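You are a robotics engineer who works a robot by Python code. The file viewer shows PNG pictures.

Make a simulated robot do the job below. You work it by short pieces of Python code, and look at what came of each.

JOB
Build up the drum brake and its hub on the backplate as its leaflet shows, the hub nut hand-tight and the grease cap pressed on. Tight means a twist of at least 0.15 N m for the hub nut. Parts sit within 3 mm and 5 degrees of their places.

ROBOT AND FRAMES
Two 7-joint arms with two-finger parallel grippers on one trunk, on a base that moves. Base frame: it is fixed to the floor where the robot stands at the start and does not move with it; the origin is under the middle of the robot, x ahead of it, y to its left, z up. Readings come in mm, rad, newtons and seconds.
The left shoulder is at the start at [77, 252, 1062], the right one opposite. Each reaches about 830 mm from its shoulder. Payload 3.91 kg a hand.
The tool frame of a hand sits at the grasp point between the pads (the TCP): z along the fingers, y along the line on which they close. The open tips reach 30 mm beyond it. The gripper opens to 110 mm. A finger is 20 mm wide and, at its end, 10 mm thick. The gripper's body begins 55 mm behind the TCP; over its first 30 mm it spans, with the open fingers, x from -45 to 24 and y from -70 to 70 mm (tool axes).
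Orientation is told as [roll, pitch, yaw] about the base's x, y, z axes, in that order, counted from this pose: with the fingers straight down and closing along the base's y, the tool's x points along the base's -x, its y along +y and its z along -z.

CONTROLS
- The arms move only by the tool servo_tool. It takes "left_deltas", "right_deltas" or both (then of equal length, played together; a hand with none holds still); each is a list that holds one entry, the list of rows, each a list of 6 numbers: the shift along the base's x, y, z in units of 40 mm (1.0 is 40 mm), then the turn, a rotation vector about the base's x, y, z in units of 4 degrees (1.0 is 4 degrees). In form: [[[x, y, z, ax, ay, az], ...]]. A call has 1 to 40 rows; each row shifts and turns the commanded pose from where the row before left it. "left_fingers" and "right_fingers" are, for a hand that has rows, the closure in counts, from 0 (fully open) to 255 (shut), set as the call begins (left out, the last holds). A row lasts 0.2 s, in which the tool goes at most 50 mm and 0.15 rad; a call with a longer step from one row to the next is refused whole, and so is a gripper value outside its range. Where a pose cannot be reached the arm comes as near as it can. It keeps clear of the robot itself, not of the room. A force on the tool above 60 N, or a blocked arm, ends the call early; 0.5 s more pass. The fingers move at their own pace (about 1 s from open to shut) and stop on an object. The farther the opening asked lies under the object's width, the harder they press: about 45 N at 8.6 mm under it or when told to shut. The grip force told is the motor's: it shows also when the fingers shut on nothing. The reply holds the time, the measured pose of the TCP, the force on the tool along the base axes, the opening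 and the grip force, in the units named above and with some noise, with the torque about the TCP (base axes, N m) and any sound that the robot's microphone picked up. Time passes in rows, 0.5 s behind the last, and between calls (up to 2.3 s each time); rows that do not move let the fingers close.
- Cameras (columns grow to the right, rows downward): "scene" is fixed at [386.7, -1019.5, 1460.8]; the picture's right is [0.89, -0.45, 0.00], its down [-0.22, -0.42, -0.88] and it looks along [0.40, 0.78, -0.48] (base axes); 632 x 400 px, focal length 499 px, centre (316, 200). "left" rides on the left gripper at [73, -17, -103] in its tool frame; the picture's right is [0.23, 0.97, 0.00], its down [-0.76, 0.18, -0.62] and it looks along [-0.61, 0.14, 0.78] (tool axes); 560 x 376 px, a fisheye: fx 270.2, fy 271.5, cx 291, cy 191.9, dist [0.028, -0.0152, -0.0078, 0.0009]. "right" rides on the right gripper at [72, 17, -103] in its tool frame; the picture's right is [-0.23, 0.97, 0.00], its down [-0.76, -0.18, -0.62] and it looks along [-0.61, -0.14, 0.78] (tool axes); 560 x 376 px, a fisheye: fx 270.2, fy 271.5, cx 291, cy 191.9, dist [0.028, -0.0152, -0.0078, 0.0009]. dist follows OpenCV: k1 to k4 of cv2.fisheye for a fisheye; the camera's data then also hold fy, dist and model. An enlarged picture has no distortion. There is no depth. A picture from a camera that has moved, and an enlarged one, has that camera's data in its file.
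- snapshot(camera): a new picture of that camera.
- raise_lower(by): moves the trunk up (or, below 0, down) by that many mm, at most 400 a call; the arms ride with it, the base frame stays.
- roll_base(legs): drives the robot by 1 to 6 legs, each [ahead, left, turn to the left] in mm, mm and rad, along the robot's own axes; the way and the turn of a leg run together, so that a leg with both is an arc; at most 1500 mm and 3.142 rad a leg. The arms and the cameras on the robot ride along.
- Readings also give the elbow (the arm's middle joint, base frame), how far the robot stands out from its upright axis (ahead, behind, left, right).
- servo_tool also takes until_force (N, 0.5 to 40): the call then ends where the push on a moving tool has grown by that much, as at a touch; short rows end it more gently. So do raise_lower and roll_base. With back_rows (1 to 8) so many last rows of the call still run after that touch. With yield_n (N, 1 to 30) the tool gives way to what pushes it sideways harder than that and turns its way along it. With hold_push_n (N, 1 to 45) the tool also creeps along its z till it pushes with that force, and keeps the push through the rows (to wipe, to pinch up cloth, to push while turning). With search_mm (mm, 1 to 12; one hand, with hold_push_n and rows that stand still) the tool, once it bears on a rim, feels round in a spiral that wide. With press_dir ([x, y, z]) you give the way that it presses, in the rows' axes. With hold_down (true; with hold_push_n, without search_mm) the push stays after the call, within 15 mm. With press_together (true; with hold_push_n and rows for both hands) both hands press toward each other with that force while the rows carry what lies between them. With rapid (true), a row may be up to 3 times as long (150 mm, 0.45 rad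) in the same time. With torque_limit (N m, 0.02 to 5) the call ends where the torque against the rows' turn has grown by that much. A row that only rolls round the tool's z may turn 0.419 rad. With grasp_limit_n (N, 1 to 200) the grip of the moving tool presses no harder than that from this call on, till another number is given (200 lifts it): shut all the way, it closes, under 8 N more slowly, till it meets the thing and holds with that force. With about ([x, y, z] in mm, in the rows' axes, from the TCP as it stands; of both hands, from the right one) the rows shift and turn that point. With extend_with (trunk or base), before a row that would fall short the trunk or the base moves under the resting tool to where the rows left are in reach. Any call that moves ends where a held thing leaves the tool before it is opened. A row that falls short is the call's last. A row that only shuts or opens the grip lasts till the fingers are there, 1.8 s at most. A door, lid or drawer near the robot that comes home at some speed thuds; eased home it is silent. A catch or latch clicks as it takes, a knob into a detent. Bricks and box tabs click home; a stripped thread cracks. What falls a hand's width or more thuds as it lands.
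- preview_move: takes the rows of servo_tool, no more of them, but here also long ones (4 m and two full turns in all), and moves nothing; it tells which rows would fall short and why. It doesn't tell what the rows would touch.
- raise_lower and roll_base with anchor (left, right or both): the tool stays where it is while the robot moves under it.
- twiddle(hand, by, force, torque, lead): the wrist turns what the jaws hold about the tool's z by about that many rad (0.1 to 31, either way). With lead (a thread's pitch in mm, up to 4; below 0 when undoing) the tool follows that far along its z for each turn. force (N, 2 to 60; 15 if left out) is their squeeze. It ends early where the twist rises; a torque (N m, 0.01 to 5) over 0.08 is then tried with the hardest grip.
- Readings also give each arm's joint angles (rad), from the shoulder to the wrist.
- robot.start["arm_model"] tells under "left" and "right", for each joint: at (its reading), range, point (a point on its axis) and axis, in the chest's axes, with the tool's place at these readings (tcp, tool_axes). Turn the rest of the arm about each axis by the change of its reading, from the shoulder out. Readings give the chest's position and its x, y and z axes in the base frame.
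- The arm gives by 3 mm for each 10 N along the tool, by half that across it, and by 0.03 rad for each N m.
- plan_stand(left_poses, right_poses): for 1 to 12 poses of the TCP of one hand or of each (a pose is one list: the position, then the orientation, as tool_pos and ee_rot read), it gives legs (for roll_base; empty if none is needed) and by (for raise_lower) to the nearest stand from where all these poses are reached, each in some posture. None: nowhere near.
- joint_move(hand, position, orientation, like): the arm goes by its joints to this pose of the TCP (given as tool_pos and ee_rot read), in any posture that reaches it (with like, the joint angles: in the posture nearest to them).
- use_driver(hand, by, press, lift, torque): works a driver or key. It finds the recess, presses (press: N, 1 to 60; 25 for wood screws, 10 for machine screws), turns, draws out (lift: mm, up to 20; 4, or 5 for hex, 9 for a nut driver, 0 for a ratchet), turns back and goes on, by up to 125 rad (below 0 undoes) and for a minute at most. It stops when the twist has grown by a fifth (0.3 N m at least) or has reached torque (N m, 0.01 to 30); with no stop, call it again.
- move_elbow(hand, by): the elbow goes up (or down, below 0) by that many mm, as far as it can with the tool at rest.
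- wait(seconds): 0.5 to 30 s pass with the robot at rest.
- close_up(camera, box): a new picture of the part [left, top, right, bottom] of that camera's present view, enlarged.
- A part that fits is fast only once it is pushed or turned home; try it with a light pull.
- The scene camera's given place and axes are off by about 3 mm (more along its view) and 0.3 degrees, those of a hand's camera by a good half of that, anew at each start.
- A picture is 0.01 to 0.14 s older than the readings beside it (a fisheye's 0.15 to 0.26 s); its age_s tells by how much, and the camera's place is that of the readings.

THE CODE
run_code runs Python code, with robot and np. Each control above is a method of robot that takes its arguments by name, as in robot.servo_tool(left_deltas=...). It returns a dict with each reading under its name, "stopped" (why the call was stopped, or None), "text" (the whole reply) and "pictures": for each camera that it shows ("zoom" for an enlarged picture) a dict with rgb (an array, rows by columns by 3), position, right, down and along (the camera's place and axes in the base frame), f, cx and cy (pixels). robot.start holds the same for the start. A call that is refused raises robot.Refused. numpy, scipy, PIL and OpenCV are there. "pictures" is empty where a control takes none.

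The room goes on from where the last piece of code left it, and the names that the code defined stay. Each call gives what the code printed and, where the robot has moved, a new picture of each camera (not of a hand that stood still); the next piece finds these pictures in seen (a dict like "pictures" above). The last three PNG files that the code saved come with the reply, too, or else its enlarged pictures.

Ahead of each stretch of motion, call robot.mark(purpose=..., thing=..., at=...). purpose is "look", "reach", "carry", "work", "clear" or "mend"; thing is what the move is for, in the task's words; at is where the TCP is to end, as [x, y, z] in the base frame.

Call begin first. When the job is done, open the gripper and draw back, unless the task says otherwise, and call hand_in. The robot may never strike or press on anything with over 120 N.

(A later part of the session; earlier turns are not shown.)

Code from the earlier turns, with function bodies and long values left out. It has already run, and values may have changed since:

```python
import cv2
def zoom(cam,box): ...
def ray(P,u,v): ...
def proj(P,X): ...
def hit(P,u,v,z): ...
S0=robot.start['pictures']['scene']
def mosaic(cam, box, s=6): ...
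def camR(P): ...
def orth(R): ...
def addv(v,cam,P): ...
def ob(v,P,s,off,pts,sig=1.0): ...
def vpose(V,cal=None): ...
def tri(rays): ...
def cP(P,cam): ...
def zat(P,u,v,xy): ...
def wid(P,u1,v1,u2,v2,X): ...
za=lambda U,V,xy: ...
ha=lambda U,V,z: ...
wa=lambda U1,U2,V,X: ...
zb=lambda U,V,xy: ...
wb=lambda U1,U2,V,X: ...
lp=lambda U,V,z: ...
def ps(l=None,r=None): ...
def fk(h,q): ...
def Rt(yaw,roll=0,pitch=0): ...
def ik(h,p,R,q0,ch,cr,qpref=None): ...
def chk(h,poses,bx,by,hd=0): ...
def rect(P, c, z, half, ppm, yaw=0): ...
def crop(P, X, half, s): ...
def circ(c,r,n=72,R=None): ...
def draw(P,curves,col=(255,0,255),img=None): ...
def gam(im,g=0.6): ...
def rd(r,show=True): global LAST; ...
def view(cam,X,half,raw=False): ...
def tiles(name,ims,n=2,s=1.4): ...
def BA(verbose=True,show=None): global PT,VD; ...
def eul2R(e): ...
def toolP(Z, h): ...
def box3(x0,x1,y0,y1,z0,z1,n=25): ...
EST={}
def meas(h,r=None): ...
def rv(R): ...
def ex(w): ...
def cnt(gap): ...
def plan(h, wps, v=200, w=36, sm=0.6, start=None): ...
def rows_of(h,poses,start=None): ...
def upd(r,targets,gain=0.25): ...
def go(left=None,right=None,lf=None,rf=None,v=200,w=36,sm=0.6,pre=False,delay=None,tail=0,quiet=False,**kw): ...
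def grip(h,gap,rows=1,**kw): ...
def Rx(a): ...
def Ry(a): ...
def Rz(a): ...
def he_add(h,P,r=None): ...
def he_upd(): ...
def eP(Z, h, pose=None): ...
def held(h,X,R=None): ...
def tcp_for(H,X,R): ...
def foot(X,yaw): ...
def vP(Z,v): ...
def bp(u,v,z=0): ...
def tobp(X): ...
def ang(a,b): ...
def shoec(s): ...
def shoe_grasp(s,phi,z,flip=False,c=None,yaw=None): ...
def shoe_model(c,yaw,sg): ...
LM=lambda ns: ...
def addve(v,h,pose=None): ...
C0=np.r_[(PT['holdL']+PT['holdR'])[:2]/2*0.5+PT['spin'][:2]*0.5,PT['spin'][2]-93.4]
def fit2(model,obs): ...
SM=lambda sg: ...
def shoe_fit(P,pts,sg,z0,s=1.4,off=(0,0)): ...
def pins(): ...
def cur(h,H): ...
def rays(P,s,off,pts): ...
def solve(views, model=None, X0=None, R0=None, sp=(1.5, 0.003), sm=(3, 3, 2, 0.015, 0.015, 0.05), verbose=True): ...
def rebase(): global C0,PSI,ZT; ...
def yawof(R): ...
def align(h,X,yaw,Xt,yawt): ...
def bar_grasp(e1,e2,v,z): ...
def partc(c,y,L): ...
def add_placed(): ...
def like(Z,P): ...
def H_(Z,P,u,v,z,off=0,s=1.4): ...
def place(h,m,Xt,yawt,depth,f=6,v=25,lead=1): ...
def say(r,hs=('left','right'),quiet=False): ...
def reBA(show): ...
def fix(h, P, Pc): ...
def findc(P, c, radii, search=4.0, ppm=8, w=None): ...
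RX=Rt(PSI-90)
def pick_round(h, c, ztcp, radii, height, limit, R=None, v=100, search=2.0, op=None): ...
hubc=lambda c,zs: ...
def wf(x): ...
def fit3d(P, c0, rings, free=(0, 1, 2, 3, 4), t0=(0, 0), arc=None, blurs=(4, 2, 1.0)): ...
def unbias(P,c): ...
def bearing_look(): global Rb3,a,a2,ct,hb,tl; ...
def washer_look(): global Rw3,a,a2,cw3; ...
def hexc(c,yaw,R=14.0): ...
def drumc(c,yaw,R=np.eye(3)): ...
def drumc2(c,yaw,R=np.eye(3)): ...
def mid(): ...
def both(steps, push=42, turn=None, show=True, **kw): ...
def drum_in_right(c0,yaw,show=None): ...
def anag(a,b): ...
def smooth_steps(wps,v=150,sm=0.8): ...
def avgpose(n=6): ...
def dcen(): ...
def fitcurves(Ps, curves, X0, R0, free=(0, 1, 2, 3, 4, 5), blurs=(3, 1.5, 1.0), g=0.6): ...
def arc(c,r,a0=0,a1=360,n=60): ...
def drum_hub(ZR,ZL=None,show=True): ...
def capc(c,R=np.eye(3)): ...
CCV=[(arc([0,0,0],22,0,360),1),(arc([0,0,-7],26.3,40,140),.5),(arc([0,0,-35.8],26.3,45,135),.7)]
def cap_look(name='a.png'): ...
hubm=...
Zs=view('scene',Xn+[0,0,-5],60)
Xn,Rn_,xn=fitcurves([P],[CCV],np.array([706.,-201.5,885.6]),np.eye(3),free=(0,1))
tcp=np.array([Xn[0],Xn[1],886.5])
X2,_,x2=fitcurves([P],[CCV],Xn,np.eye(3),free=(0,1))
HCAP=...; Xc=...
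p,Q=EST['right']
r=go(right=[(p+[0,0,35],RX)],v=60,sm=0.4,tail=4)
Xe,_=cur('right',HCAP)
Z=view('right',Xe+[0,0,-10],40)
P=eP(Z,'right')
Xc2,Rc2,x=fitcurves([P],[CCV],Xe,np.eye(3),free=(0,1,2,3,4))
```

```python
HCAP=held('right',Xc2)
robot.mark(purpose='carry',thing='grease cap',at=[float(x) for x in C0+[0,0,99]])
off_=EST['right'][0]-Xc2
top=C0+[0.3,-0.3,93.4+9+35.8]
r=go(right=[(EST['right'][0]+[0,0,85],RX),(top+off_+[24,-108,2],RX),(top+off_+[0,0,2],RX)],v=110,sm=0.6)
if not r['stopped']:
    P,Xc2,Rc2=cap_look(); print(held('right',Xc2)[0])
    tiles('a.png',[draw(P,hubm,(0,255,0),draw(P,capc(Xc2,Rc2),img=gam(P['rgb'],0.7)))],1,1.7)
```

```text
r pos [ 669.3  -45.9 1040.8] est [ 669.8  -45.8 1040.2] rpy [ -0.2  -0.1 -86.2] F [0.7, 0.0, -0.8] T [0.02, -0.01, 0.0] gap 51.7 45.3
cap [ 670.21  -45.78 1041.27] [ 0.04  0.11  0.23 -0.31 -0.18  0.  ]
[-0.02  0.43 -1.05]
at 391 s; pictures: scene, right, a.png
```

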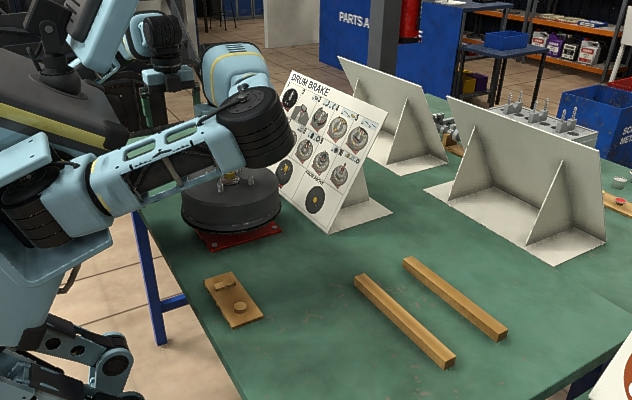

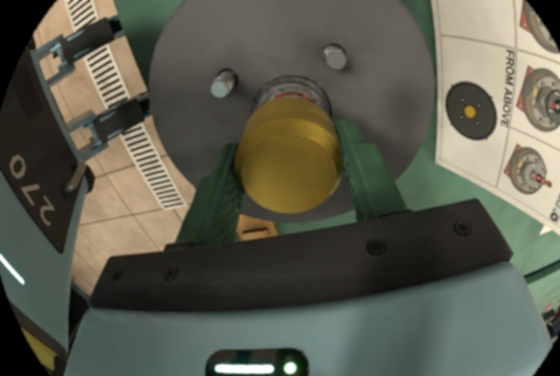

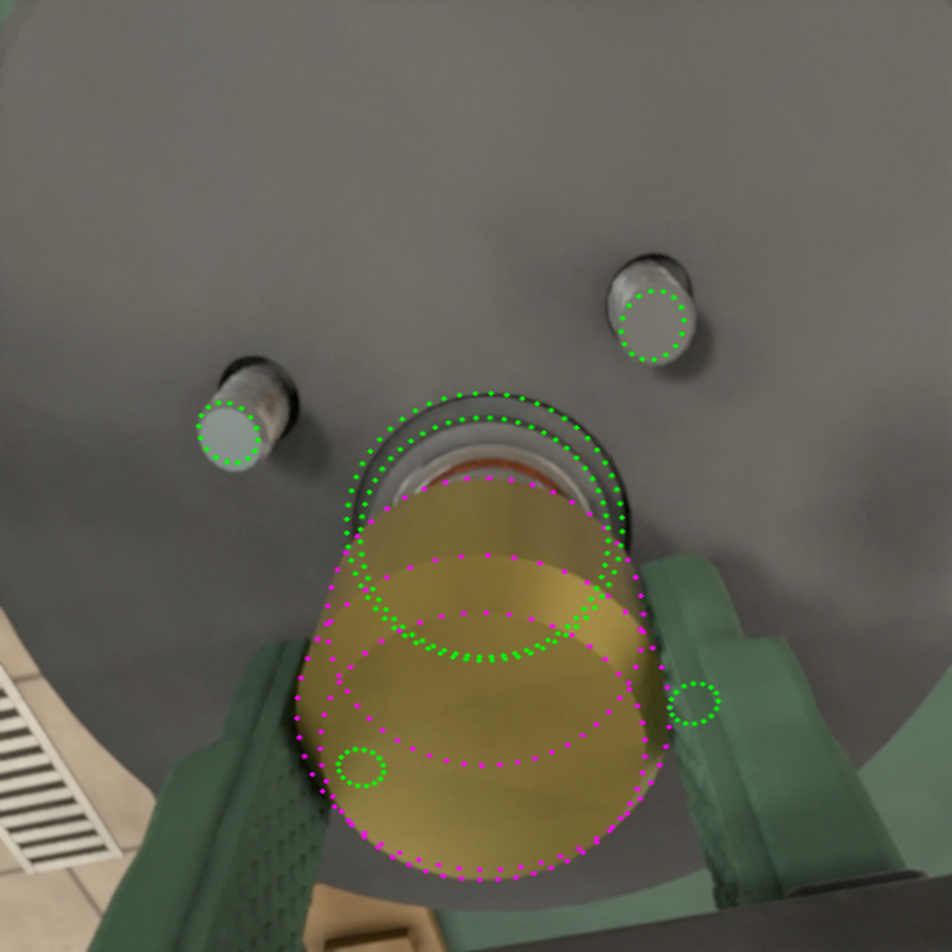

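```python
Zb=view('right',C0+[0,18,66],32); Pb=eP(Zb,'right')
Xb,_,xb=fitcurves([Pb],[[(arc([0,0,0],23.8,25,150),1),(arc([0,0,-4.1],27.7,15,165),1)]],C0+[0.8,-0.4,68.2],np.eye(3),free=(0,1)); print('boss',Xb)
ss=[]
for sx in (1,-1):
    s_,_,_=fitcurves([P],[[(arc([0,0,0],4.85),1)]],bp(sx*35.36+0.3,35.36-0.5,84.1),np.eye(3),free=(0,1),blurs=(1.5,1)); ss.append(s_)
v_=ss[0]-ss[1]; print(ss,np.linalg.norm(v_),np.degrees(np.arctan2(v_[1],v_[0])))
u_=v_/np.linalg.norm(v_); hubc_=(ss[0]+ss[1])/2-35.36*np.array([-u_[1],u_[0],0]); print('hub from studs',hubc_)
print('cap bottom',Xc2+Rc2@[0,0,-35.8])
Zs=view('scene',C0+[0,0,85],60)
tiles('a.png',[draw(Pb,[circ(Xb,23.8,90),circ(Xb+[0,0,-4.1],27.7,90)],(0,255,0),gam(Pb['rgb'],0.7)),gam(Zs['rgb'],0.7)],2,1.3)
```

```text
boss [671.13 -45.83 968.85]
[array([704.38,  -8.85, 984.75]), array([632.31, -13.84, 984.75])] 72.2431061760136 3.9644589846591907
hub from studs [670.79 -46.62 984.75]
cap bottom [ 670.33  -45.97 1005.47]
at 391 s; pictures: a.png
```

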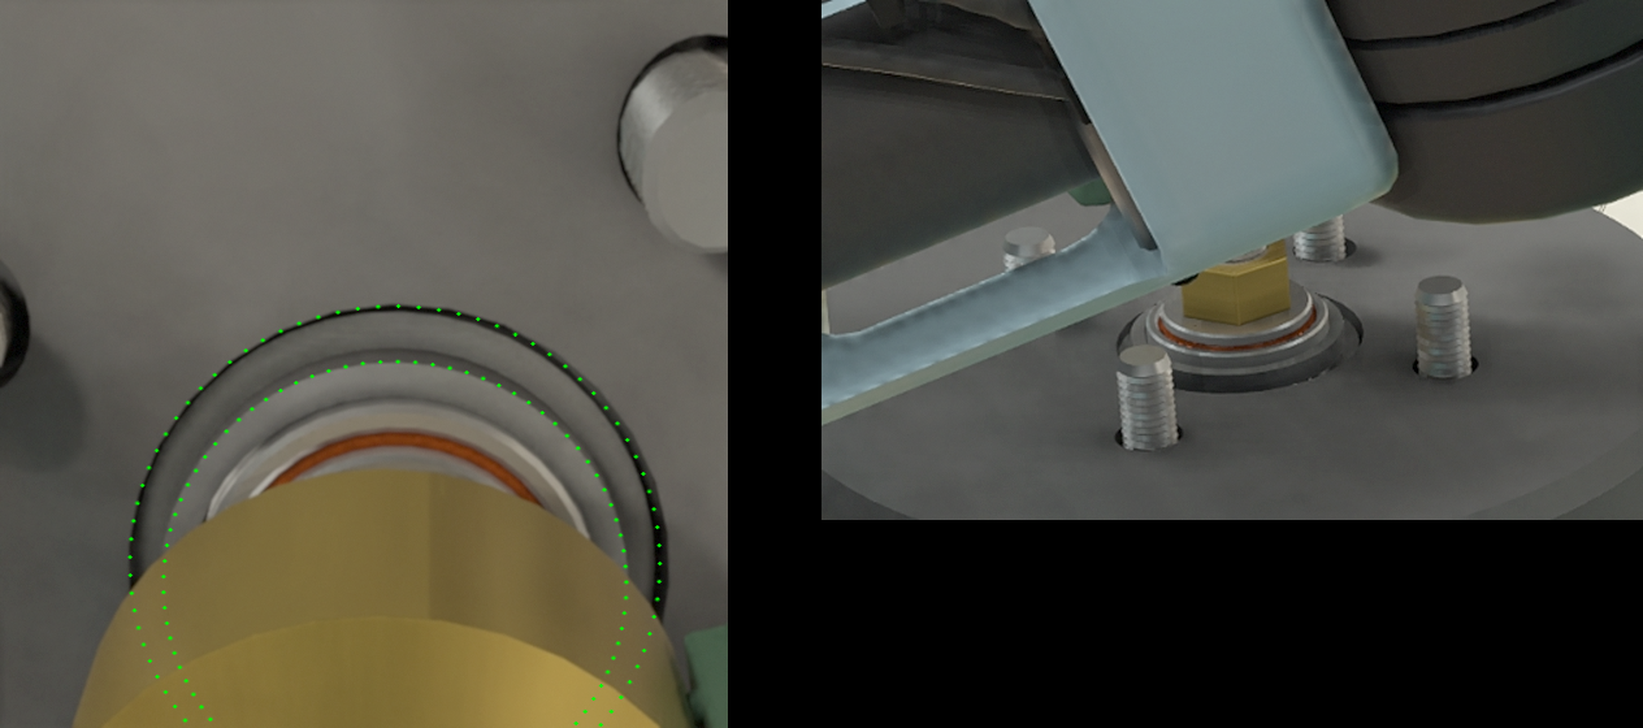

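```python
Zw=view('right',C0+[0,0,64],135); Pw=eP(Zw,'right')
Xw,Rw_,xw=fitcurves([Pw,Pb],[[(arc([0,0,0],104,-20,50),1),(arc([0,0,0],104,130,200),1),(arc([0,0,0],104,255,275),.5)],[(arc([0,0,0],27.7,15,165),1)]],C0+[1,-0.3,65],np.eye(3),free=(0,1,2)); print(Xw,tobp(Xw))
for z in (66,68.2,70,72):
    X_,_,_=fitcurves([Pb],[[(arc([0,0,0],23.8,25,150),1)]],Xb+[0,(z-68.2)*0.27,z-68.2],np.eye(3),free=(0,1)); print(z,X_)
tiles('a.png',[draw(Pw,drumc2(Xw,3.8)[:2]+[circ(Xw,27.7,60)],(0,255,0),gam(Pw['rgb'],0.7))],1,1.7)
```

```text
[671.61 -45.11 967.65] [ 1.6   0.33 67.  ]
66 [670.86 -46.41 966.65]
68.2 [670.96 -45.84 968.85]
70 [671.07 -45.39 970.65]
72 [671.2  -44.89 972.65]
at 391 s; pictures: a.png
```

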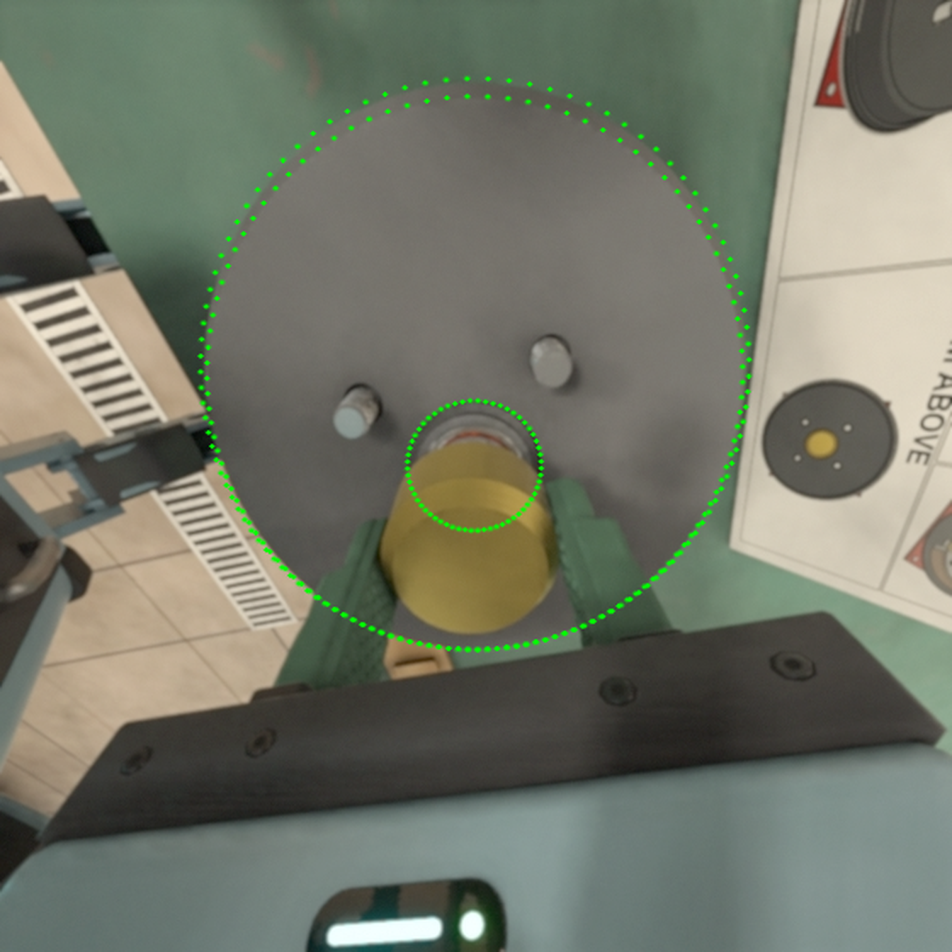

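```python
p,Q=EST['right']
Q2=ex(np.radians([0.25,0.15,0]))@Q
r=go(right=[(p+[0.7,0.55,-10],Q2),(p+[0.7,0.55,-29],Q2)],v=45,sm=0.4,tail=1)
P,Xc2,Rc2=cap_look(); print(held('right',Xc2)[0]); print('cap bottom',Xc2+Rc2@[0,0,-35.8])
Zw=view('right',C0+[0,0,64],135); Pw=eP(Zw,'right')
Zb=view('right',C0+[0,18,68],32); Pb=eP(Zb,'right')
Xw2,_,_=fitcurves([Pw],[[(arc([0,0,0],104,-20,50),1),(arc([0,0,0],104,130,200),1)]],Xw,np.eye(3),free=(0,1,2)); print('drum',Xw2)
ss2=[]
for s0 in ss:
    s_,_,_=fitcurves([P],[[(arc([0,0,0],4.85),1)]],s0+[0.3,0.8,2.6],np.eye(3),free=(0,1),blurs=(2,1)); ss2.append(s_)
v_=ss2[0]-ss2[1]; print(ss2,np.linalg.norm(v_))
u_=v_/np.linalg.norm(v_); print('hub from studs',(ss2[0]+ss2[1])/2-np.linalg.norm(v_)/2*np.array([-u_[1],u_[0],0]))
Zs=view('scene',C0+[0,0,85],60)
tiles('a.png',[draw(Pb,[circ([671.1,-45.3,967.2],27.7,90)],(0,255,0),draw(Pb,capc(Xc2,Rc2),img=gam(Pb['rgb'],0.7))),gam(Zs['rgb'],0.7)],2,1.3)
```

```text
r pos [ 668.3  -45.3 1010.1] est [ 669.9  -45.2 1010.9] rpy [ -0.2  -0.1 -86.2] F [-0.6, 0.2, -0.1] T [-0.04, 0.03, -0.01] gap 51.7 44.4
cap [ 670.39  -45.21 1012.08] [ 0.06  0.14  0.33 -0.05  0.18  0.  ]
[ 0.01  0.45 -1.14]
cap bottom [670.28 -45.24 976.28]
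drum [671.1  -43.65 966.36]
[array([702.97,  -8.97, 987.35]), array([632.56, -14.14, 987.35])] 70.59692873985209
hub from studs [670.35 -46.76 987.35]
at 392 s; pictures: scene, right, a.png
```

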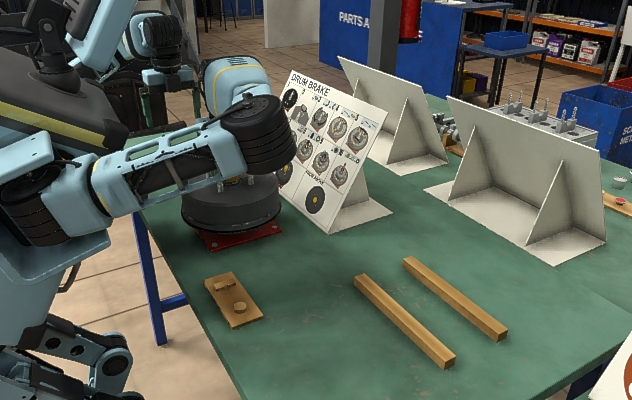

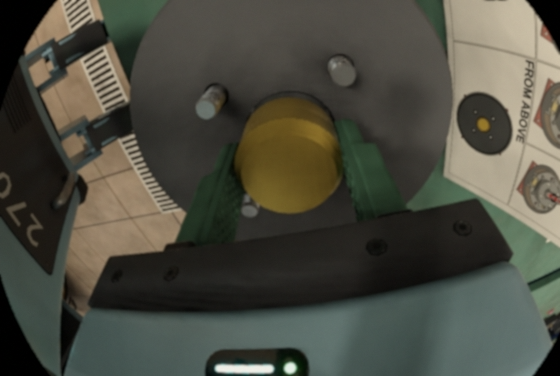

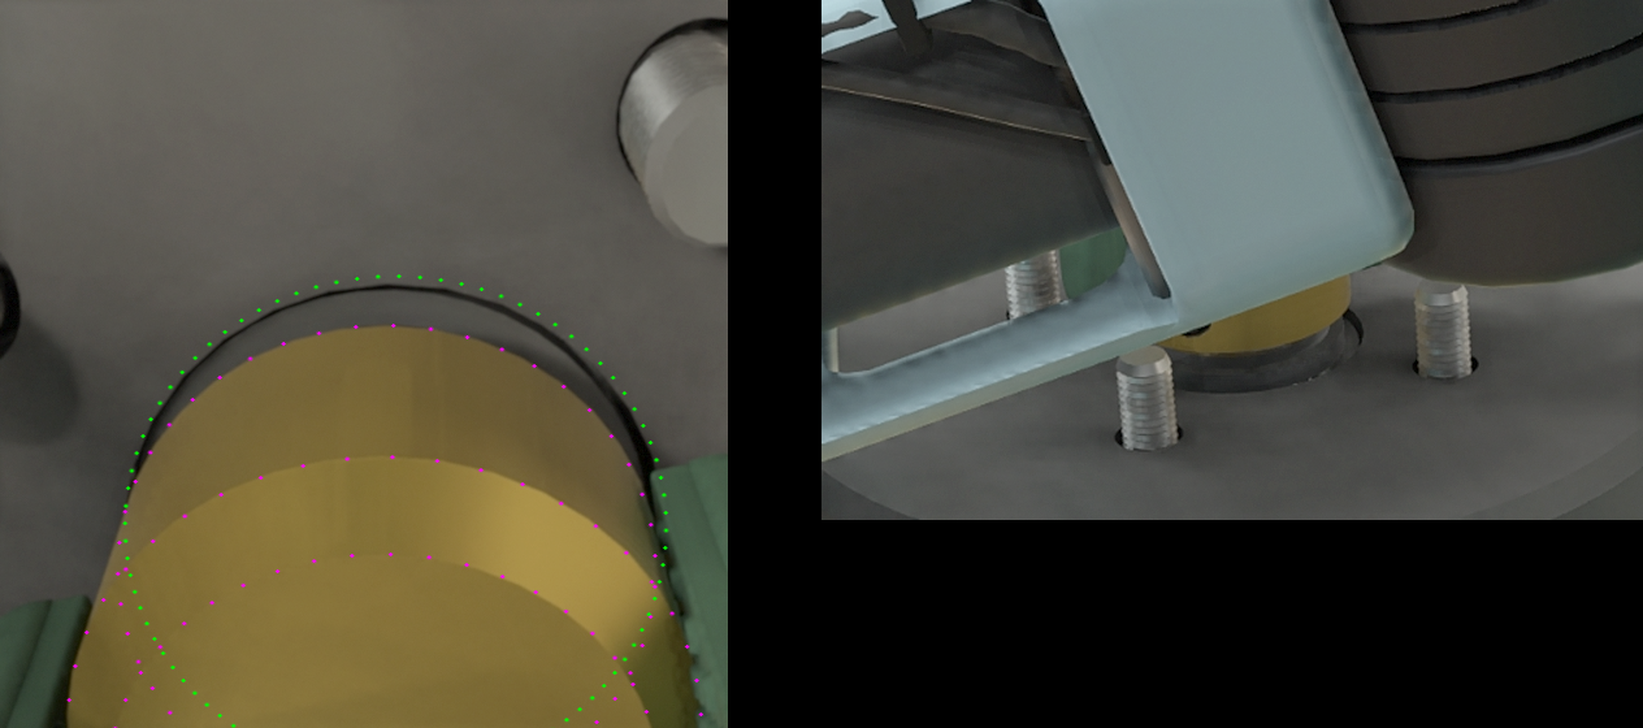

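```python
Z3=view('right',bp(-35.36,-35.36,87),14); P3=eP(Z3,'right')
sp_=[np.array([sx*35.36,sy*35.36,20.]) for sx,sy in ((1,1),(-1,1),(-1,-1))]
Xh,Rh,xh=fitcurves([P,Pb,P3],[[(arc(sp_[0],4.85),1),(arc(sp_[1],4.85),1)],[(arc([0,0,0],27.7,25,160),1.5)],[(arc(sp_[2],4.85,170,380),1)]],np.array([670.4,-46.5,967.3]),Rz(4.0),free=(0,1,2,5),blurs=(2,1.2)); print(Xh,xh)
cs=[circ(Xh+Rh@s_,4.85,20) for s_ in sp_]+[circ(Xh,27.7,90)]
# scene: cap's lower edge against the hole
Xsh,_,_=fitcurves([Zs],[[(arc([0,0,0],27.7,230,380),1)]],C0+[0.5,-0.5,64.1],np.eye(3),free=(0,1),blurs=(2,1))
Xsc,_,_=fitcurves([Zs],[[(arc([0,0,0],26.3,235,345),1)]],C0+[0.5,0.5,64.1+9],np.eye(3),free=(0,1),blurs=(2,1)); print('scene hole',Xsh,'cap',Xsc,'diff',Xsc-Xsh)
tiles('a.png',[draw(P,cs,(0,255,0),gam(P['rgb'],0.7)),draw(P3,cs,(0,255,0),gam(P3['rgb'],0.7)),draw(Pb,cs,(0,255,0),gam(Pb['rgb'],0.7)),draw(Zs,[circ(Xsh,27.7,60),circ(Xsc,26.3,60)],(0,255,0),gam(Zs['rgb'],0.7))],2,1.2)
```

```text
[670.28 -46.76 966.59] [-0.12 -0.26 -0.71  0.    0.    0.36]
scene hole [671.24 -43.92 964.75] cap [670.57 -42.68 973.75] diff [-0.67  1.25  9.  ]
at 392 s; pictures: a.png
```

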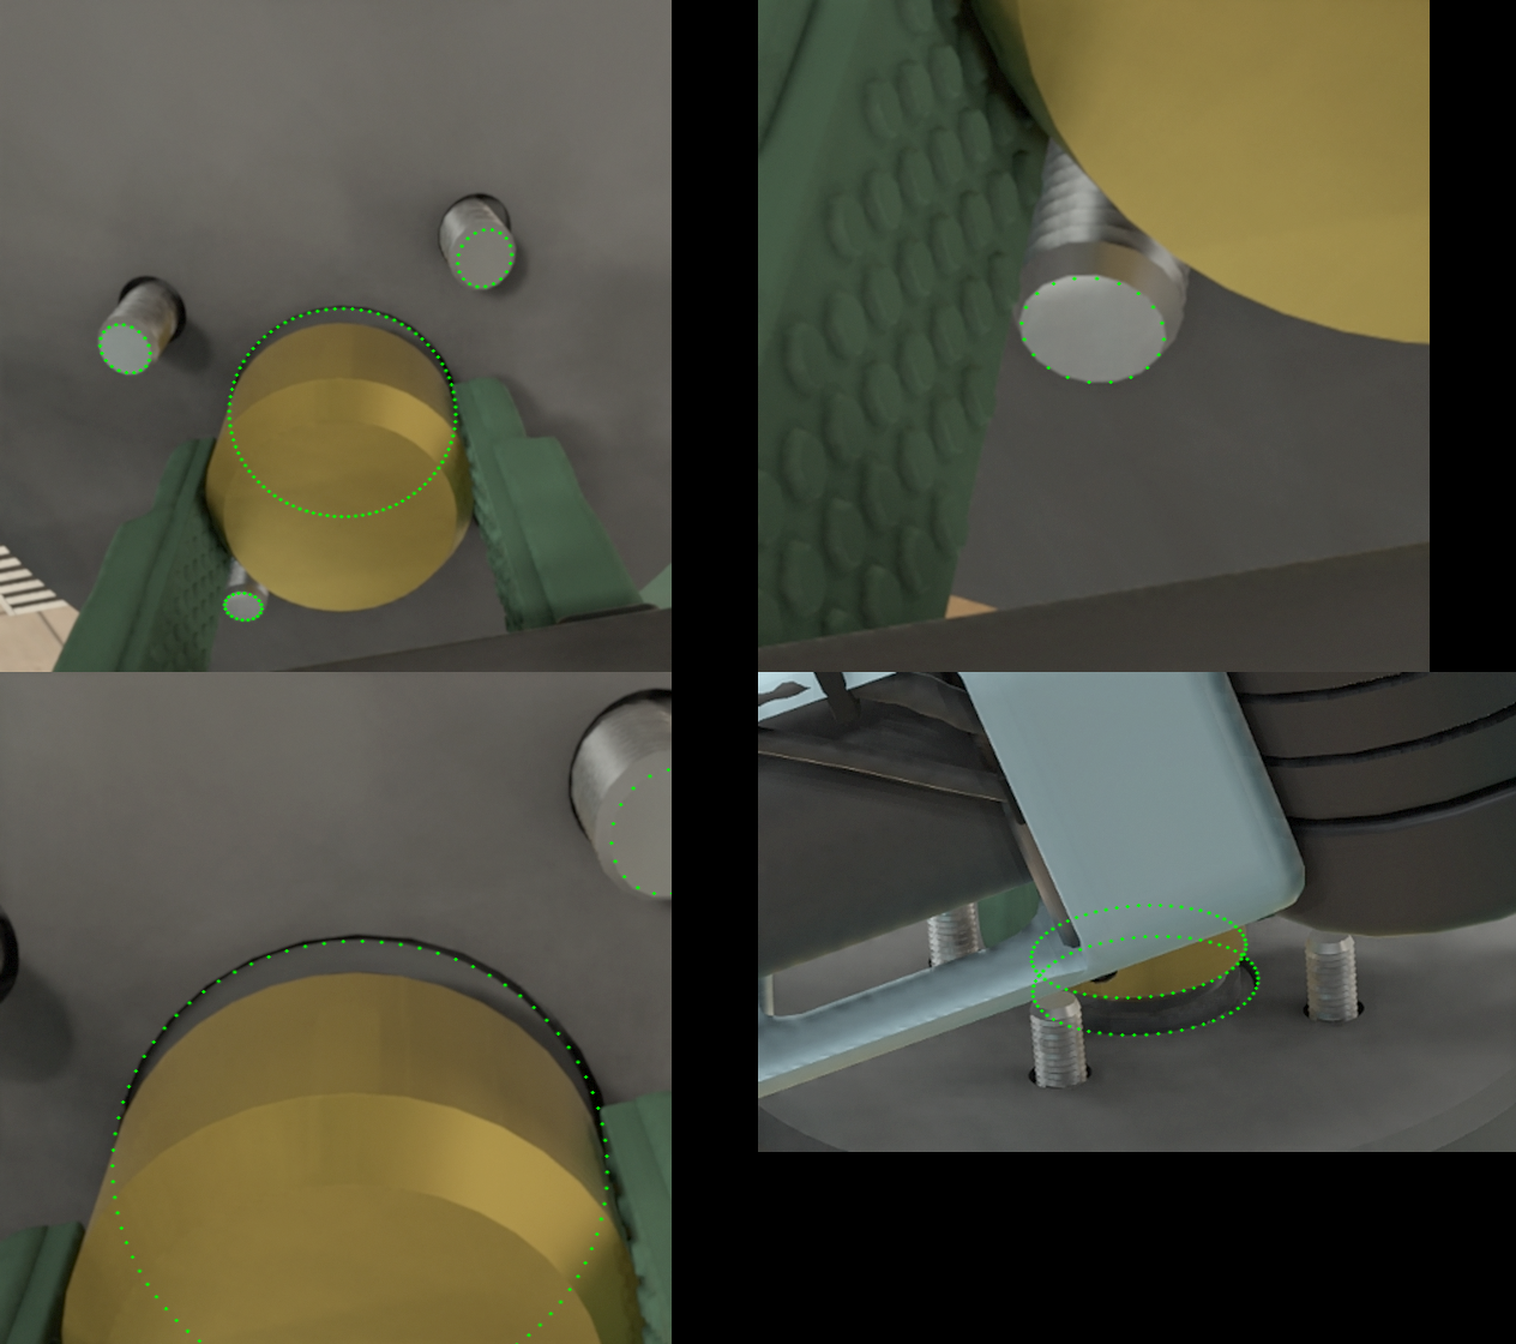

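```python
p,Q=EST['right']; z0=p[2]
r=go(right=[(p+[0.35,-1.4,-2],Q,8),(p+[0.35,-1.4,-14],Q)],v=12,sm=0.3,until_force=7)
print('went down',z0-r['right_tool_pos'][2])
P,Xc2,Rc2=cap_look(); print(held('right',Xc2)[0]); cb_=Xc2+Rc2@[0,0,-35.8]
Zb=view('right',C0+[0,18,68],32); Pb=eP(Zb,'right'); Z3=view('right',bp(-35.36,-35.36,87),14); P3=eP(Z3,'right')
Xh2,Rh2,xh=fitcurves([P,P3],[[(arc(sp_[0],4.85),1),(arc(sp_[1],4.85),1)],[(arc(sp_[2],4.85,170,380),1)]],Xh,Rh,free=(0,1,2,5),blurs=(5,3,2,1.2)); print('hub',Xh2,'cap bottom - drum top',cb_-Xh2)
cs=[circ(Xh2+Rh2@s_,4.85,20) for s_ in sp_]
Zs=view('scene',C0+[0,0,85],60)
tiles('a.png',[draw(P,cs,(0,255,0),draw(P,capc(Xc2,Rc2),img=gam(P['rgb'],0.7))),gam(Zs['rgb'],0.7)],2,1.3)
```

```text
! right off target by [-0.09 -0.55  7.76] [ 0.06 -0.06 -0.1 ]
r pos [ 670.2  -47.2 1004.7] est [ 670.2  -47.2 1004.7] rpy [ -0.1   0.2 -86.3] F [-0.2, 1.0, 0.2] T [0.05, 0.03, -0.01] gap 51.7 45.2
  t 394.1 ["stopped in row 8 (right hand): the force on the tool changed by as much as was asked; the commanded pose now lies on the row's line, as far along as the tool got"]
went down 6.2406449628969085
cap [ 670.59  -47.17 1005.76] [ 0.    0.13  0.24 -0.14 -0.03  0.  ]
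[ 0.01  0.39 -1.06]
hub [670.4  -46.61 967.83] cap bottom - drum top [ 0.21 -0.65  2.13]
at 394 s; pictures: scene, right, a.png
```

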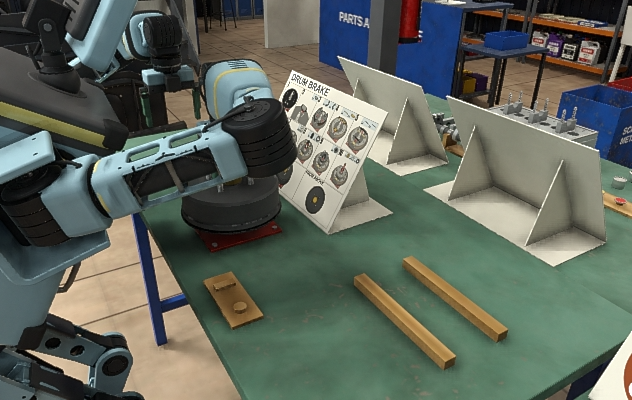

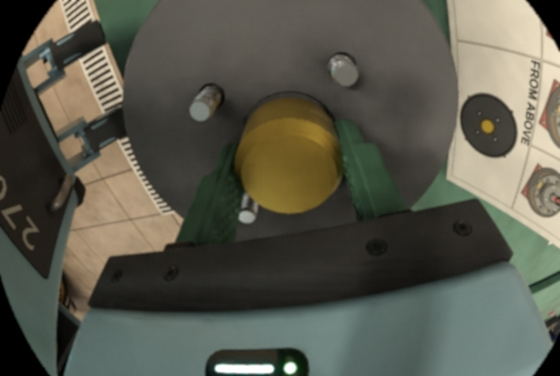

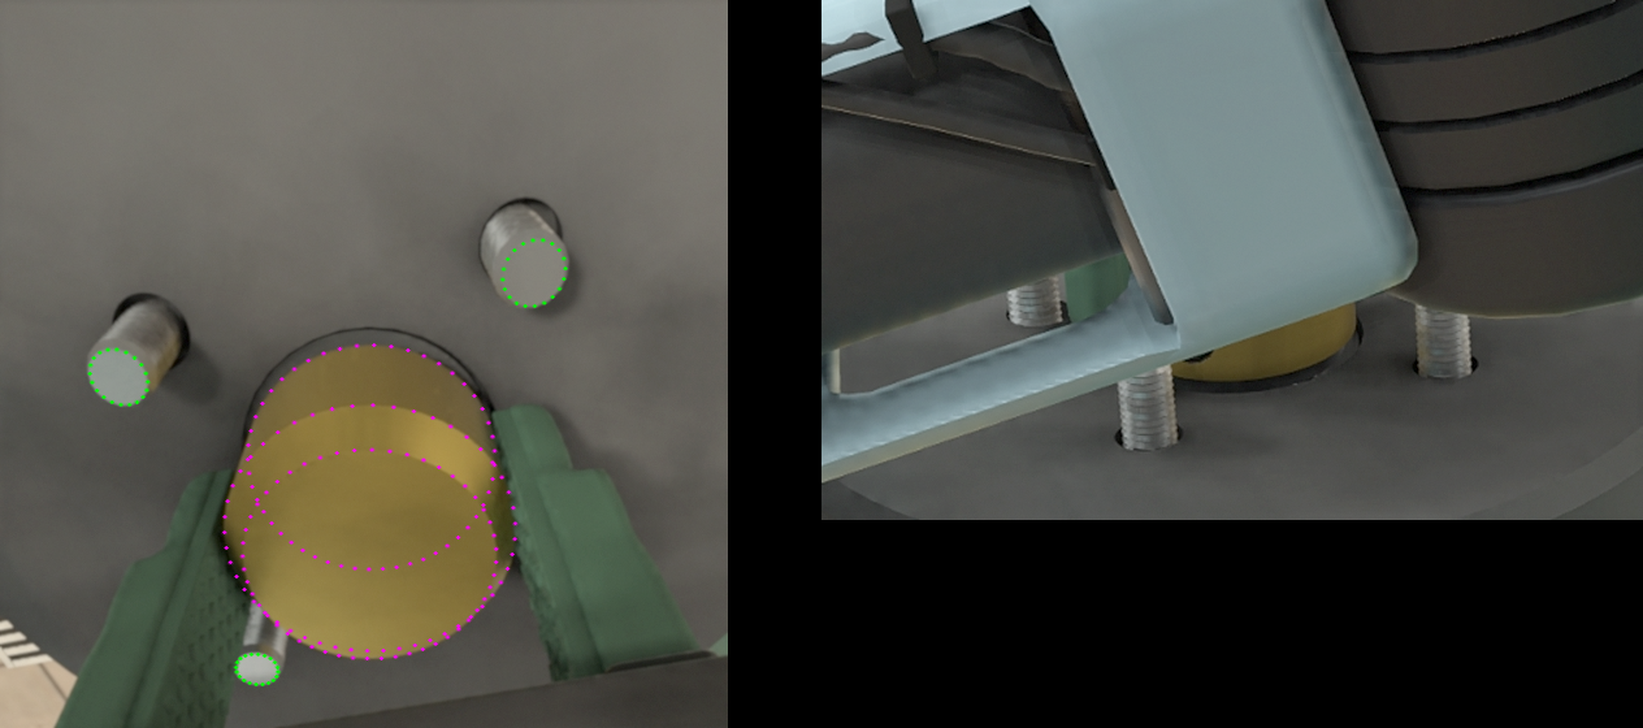

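```python
robot.mark(purpose='work',thing='grease cap',at=[float(x) for x in EST['right'][0]-[0,0,4]])
z0=EST['right'][0][2]
r=robot.servo_tool(right_deltas=[[[0,0.4/40,0,0,0,0]]+[[0.]*6]*6],hold_push_n=30); rd(r,False); EST['right']=meas('right'); say(r,['right'])
print('went down',z0-r['right_tool_pos'][2], r.get('right_mean force'))
def cap_state():
    P,Xc2,Rc2=cap_look(); print(held('right',Xc2)[0]); cb_=Xc2+Rc2@[0,0,-35.8]
    Z3=view('right',bp(-35.36,-35.36,87),14); P3=eP(Z3,'right')
    Xh2,Rh2,xh=fitcurves([P,P3],[[(arc(sp_[0],4.85),1),(arc(sp_[1],4.85),1)],[(arc(sp_[2],4.85,170,380),1)]],Xh,Rh,free=(0,1,2,5),blurs=(5,3,2,1.2)); print('hub',Xh2,'cap bottom - drum top',cb_-Xh2)
    cs=[circ(Xh2+Rh2@s_,4.85,20) for s_ in sp_]
    Zs=view('scene',C0+[0,0,85],60)
    tiles('a.png',[draw(P,cs,(0,255,0),draw(P,capc(Xc2,Rc2),img=gam(P['rgb'],0.7))),gam(Zs['rgb'],0.7)],2,1.3)
cap_state()
```

```text
r pos [669.9 -45.4 999.9] est [669.9 -45.4 999.9] rpy [  0.1   0.3 -86.1] F [-0.1, -4.0, 29.7] T [-0.17, 0.17, 0.11] gap 51.4 44.2
  t 395.6 ['heard: snap']
went down 4.800000000000068 [0.99, -2.69, 23.98]
cap [ 670.38  -45.31 1001.09] [ 0.09  0.2   0.37 -0.58  0.45  0.  ]
[ 0.07  0.48 -1.19]
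hub [670.59 -45.67 968.33] cap bottom - drum top [-0.5  -0.   -3.04]
at 396 s; pictures: scene, right, a.png
```

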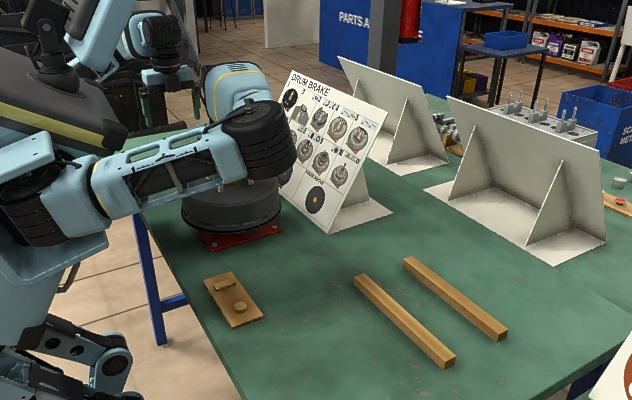

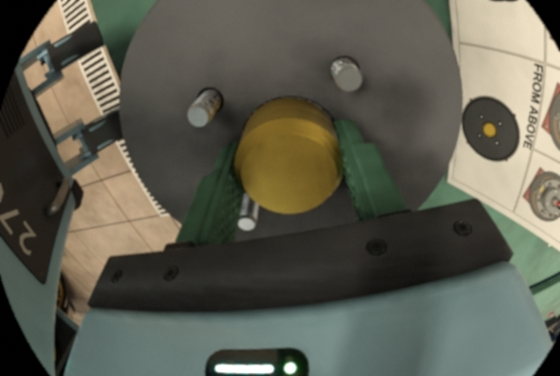

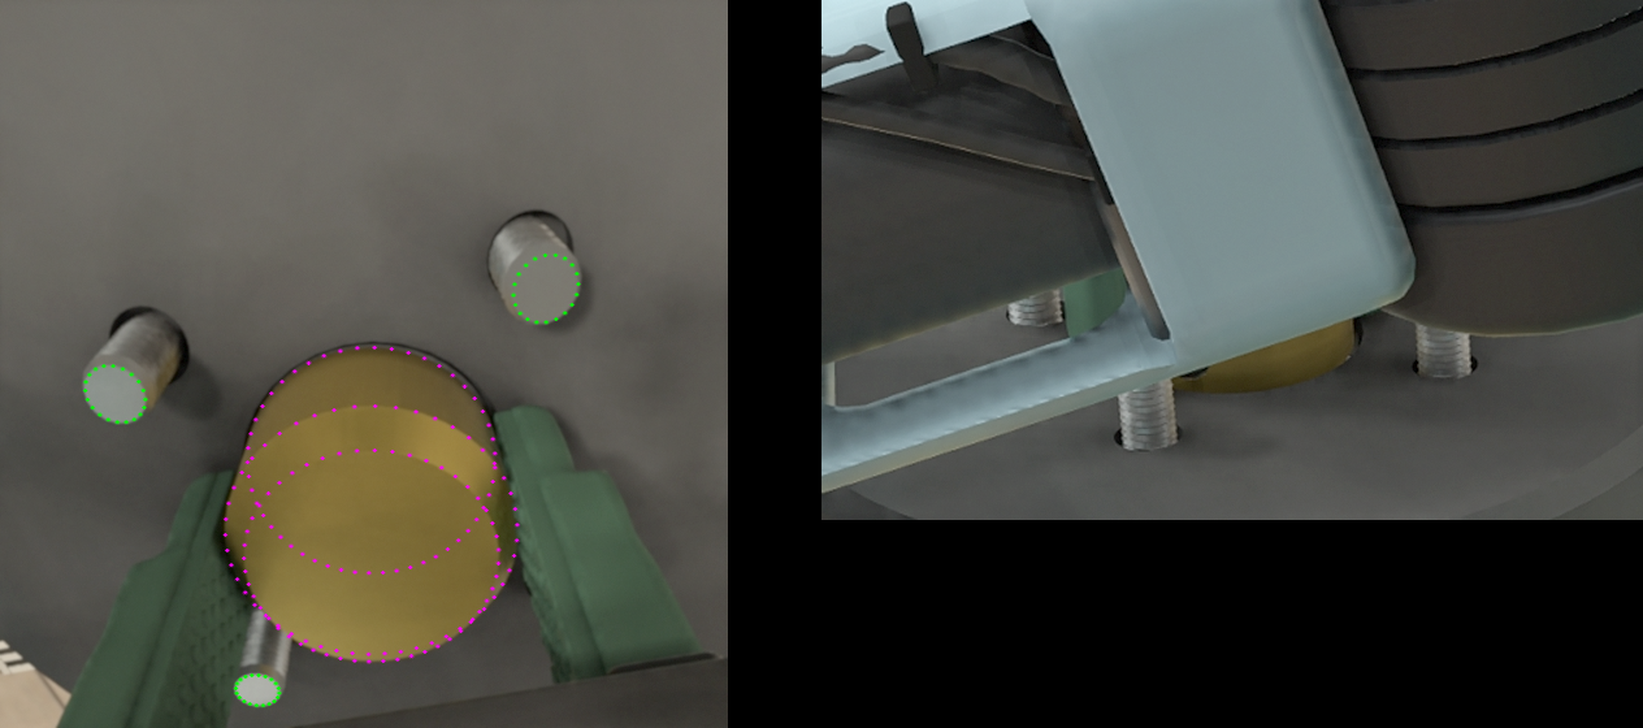

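```python
r=robot.wait(seconds=0.5); rd(r,False); EST['right']=meas('right'); say(r,['right']); F=np.array(r['right_contact_force'])
end=np.array([620,-255,1075.])
robot.mark(purpose='clear',thing='grease cap',at=[float(x) for x in end])
if F[2]>6:
    dz=min(0.2*F[2],7)
    r=robot.servo_tool(right_deltas=[[[0,0,dz/80,0,0,0]]*2]); rd(r,False); EST['right']=meas('right'); say(r,['right'])
```

```text
r pos [669.9 -45.4 999.9] est [669.9 -45.4 999.9] rpy [  0.1   0.3 -86.1] F [0.6, -3.4, 29.7] T [-0.17, 0.16, 0.08] gap 51.4 44.0
r pos [ 669.9  -45.5 1000. ] est [ 669.9  -45.5 1000. ] rpy [  0.2   0.3 -86.1] F [3.5, -3.0, 16.2] T [-0.03, -0.01, 0.08] gap 51.4 44.1
at 397 s; pictures: scene
```

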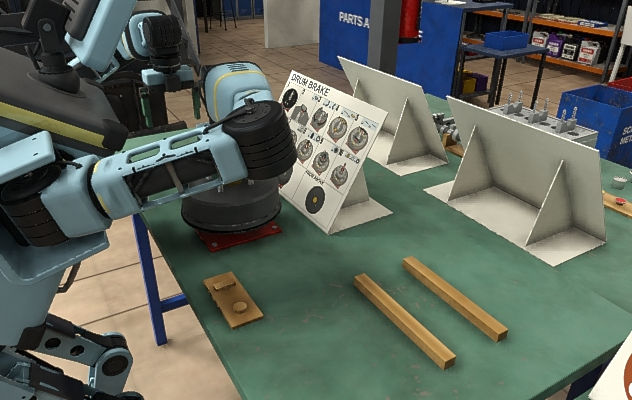

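```python
r=robot.servo_tool(right_deltas=[[[0,0,3.2/40,0,0,0]]*2+[[0,0,2.0/40,0,0,0]]]); rd(r,False); EST['right']=meas('right'); say(r,['right'])
cap_state()
```

```text
r pos [ 670.1  -45.7 1000.2] est [ 670.1  -45.7 1000.2] rpy [  0.    0.3 -86.1] F [-0.2, -0.6, -5.9] T [0.1, -0.12, -0.01] gap 51.4 44.1
cap [ 670.58  -45.58 1001.59] [ 0.09  0.22  0.57 -0.43  0.39  0.  ]
[ 0.09  0.48 -1.39]
hub [670.63 -45.64 968.43] cap bottom - drum top [-0.3  -0.21 -2.64]
at 398 s; pictures: scene, a.png
```

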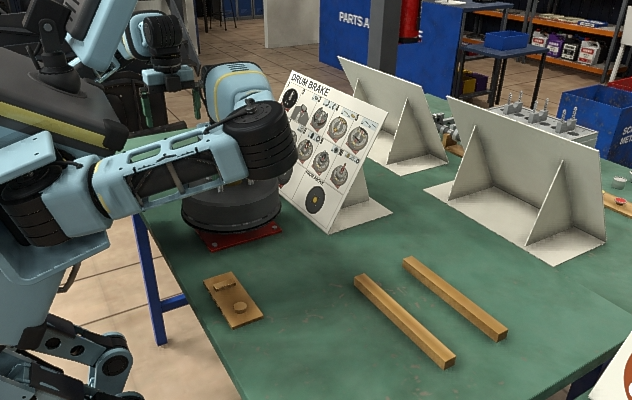

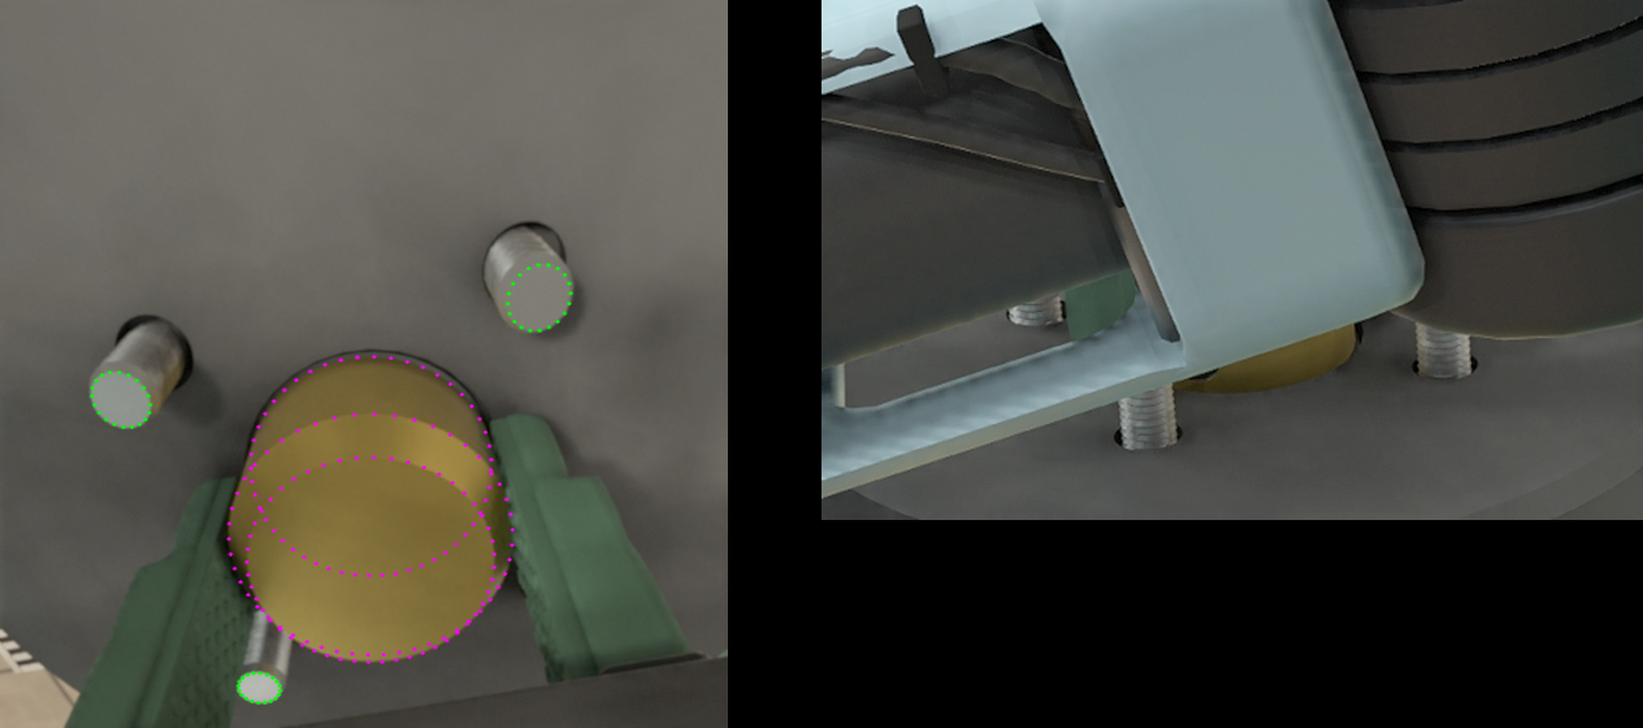

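```python
end=np.array([630,-190,1140.])
robot.mark(purpose='clear',thing='grease cap',at=[float(x) for x in end])
r=grip('right',72); EST['right']=meas('right')
p,Q=EST['right']
r=go(right=[(p+[0,0,60],RX,110),(end,RX)],v=170,sm=0.6,rf=110)
Zs=view('scene',C0+[0,0,40],125)
tiles('a.png',[gam(Zs['rgb'],0.75)],1,1.8)
```

```text
r pos [ 670.2  -45.7 1000.4] est [ 670.1  -45.7 1000.2] rpy [  0.1   0.3 -86.2] F [-0.4, 1.0, -0.1] T [0.01, 0.02, 0.01] gap 72.4 0.1
r pos [ 629.2 -189.1 1139.9] est [ 629.8 -189.8 1140. ] rpy [ -0.2  -0.1 -86.3] F [0.6, -0.3, 0.1] T [0.0, -0.01, 0.03] gap 109.9 0.1
at 401 s; pictures: scene, right, a.png
```

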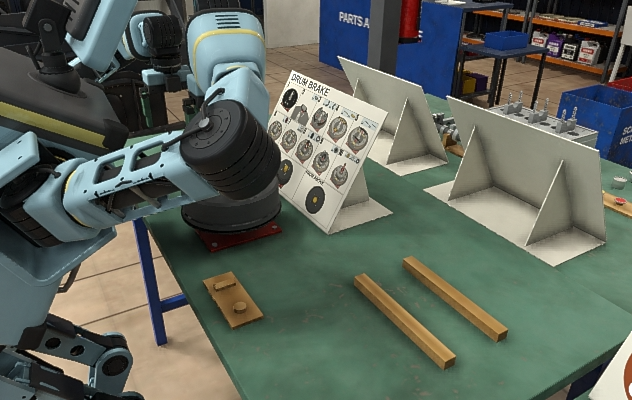

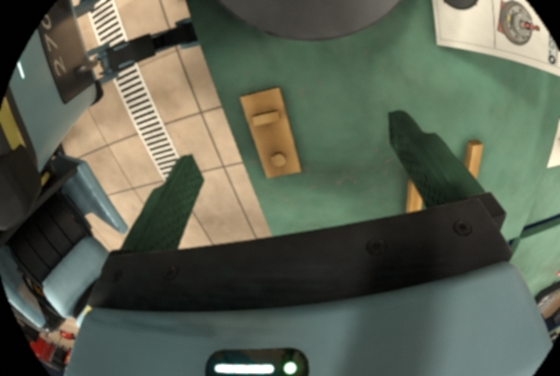

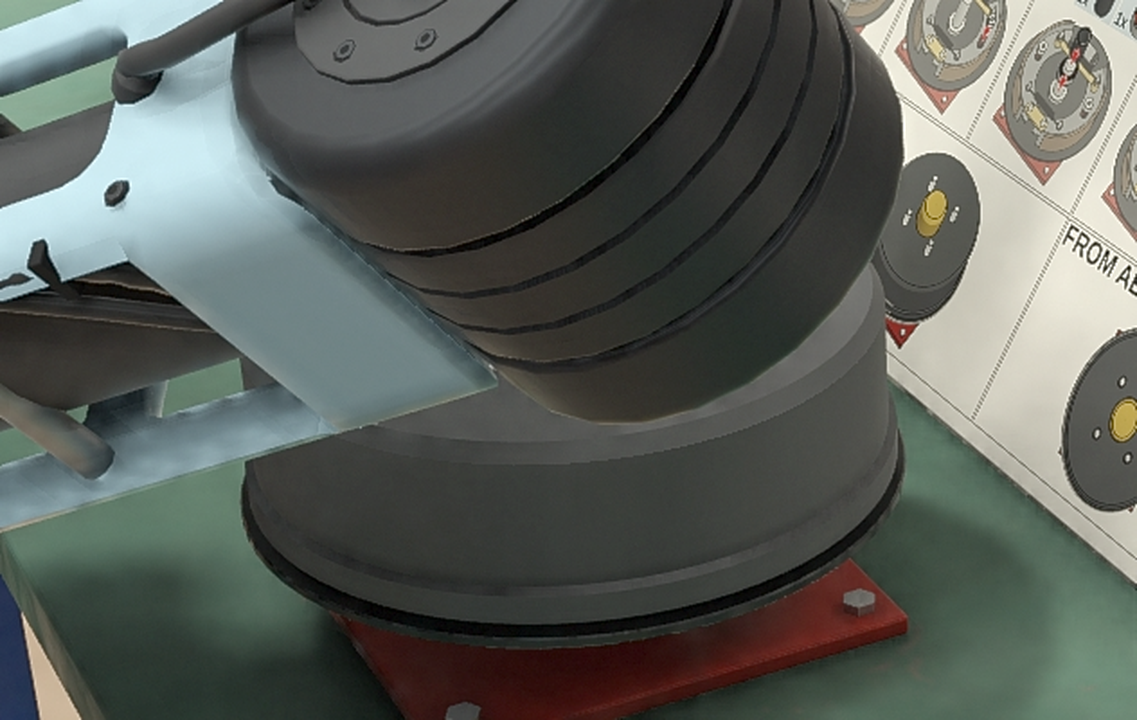

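```python
Z=zoom('right',[150,0,470,120]); Z2=zoom('right',[190,0,430,240])
Pz=eP(Z2,'right')
Zs=zoom('scene',[150,130,632,400])
tiles('a.png',[gam(Z['rgb'],0.7),draw(Pz,capc(Xh+[0,0,33]),img=gam(Z2['rgb'],0.7))],2,1.3)
tiles('b.png',[Zs['rgb'],cv2.resize(S0['rgb'][130:400,150:632],Zs['rgb'].shape[1::-1])],2,1.2)
```

```text
at 401 s; pictures: a.png, b.png
```

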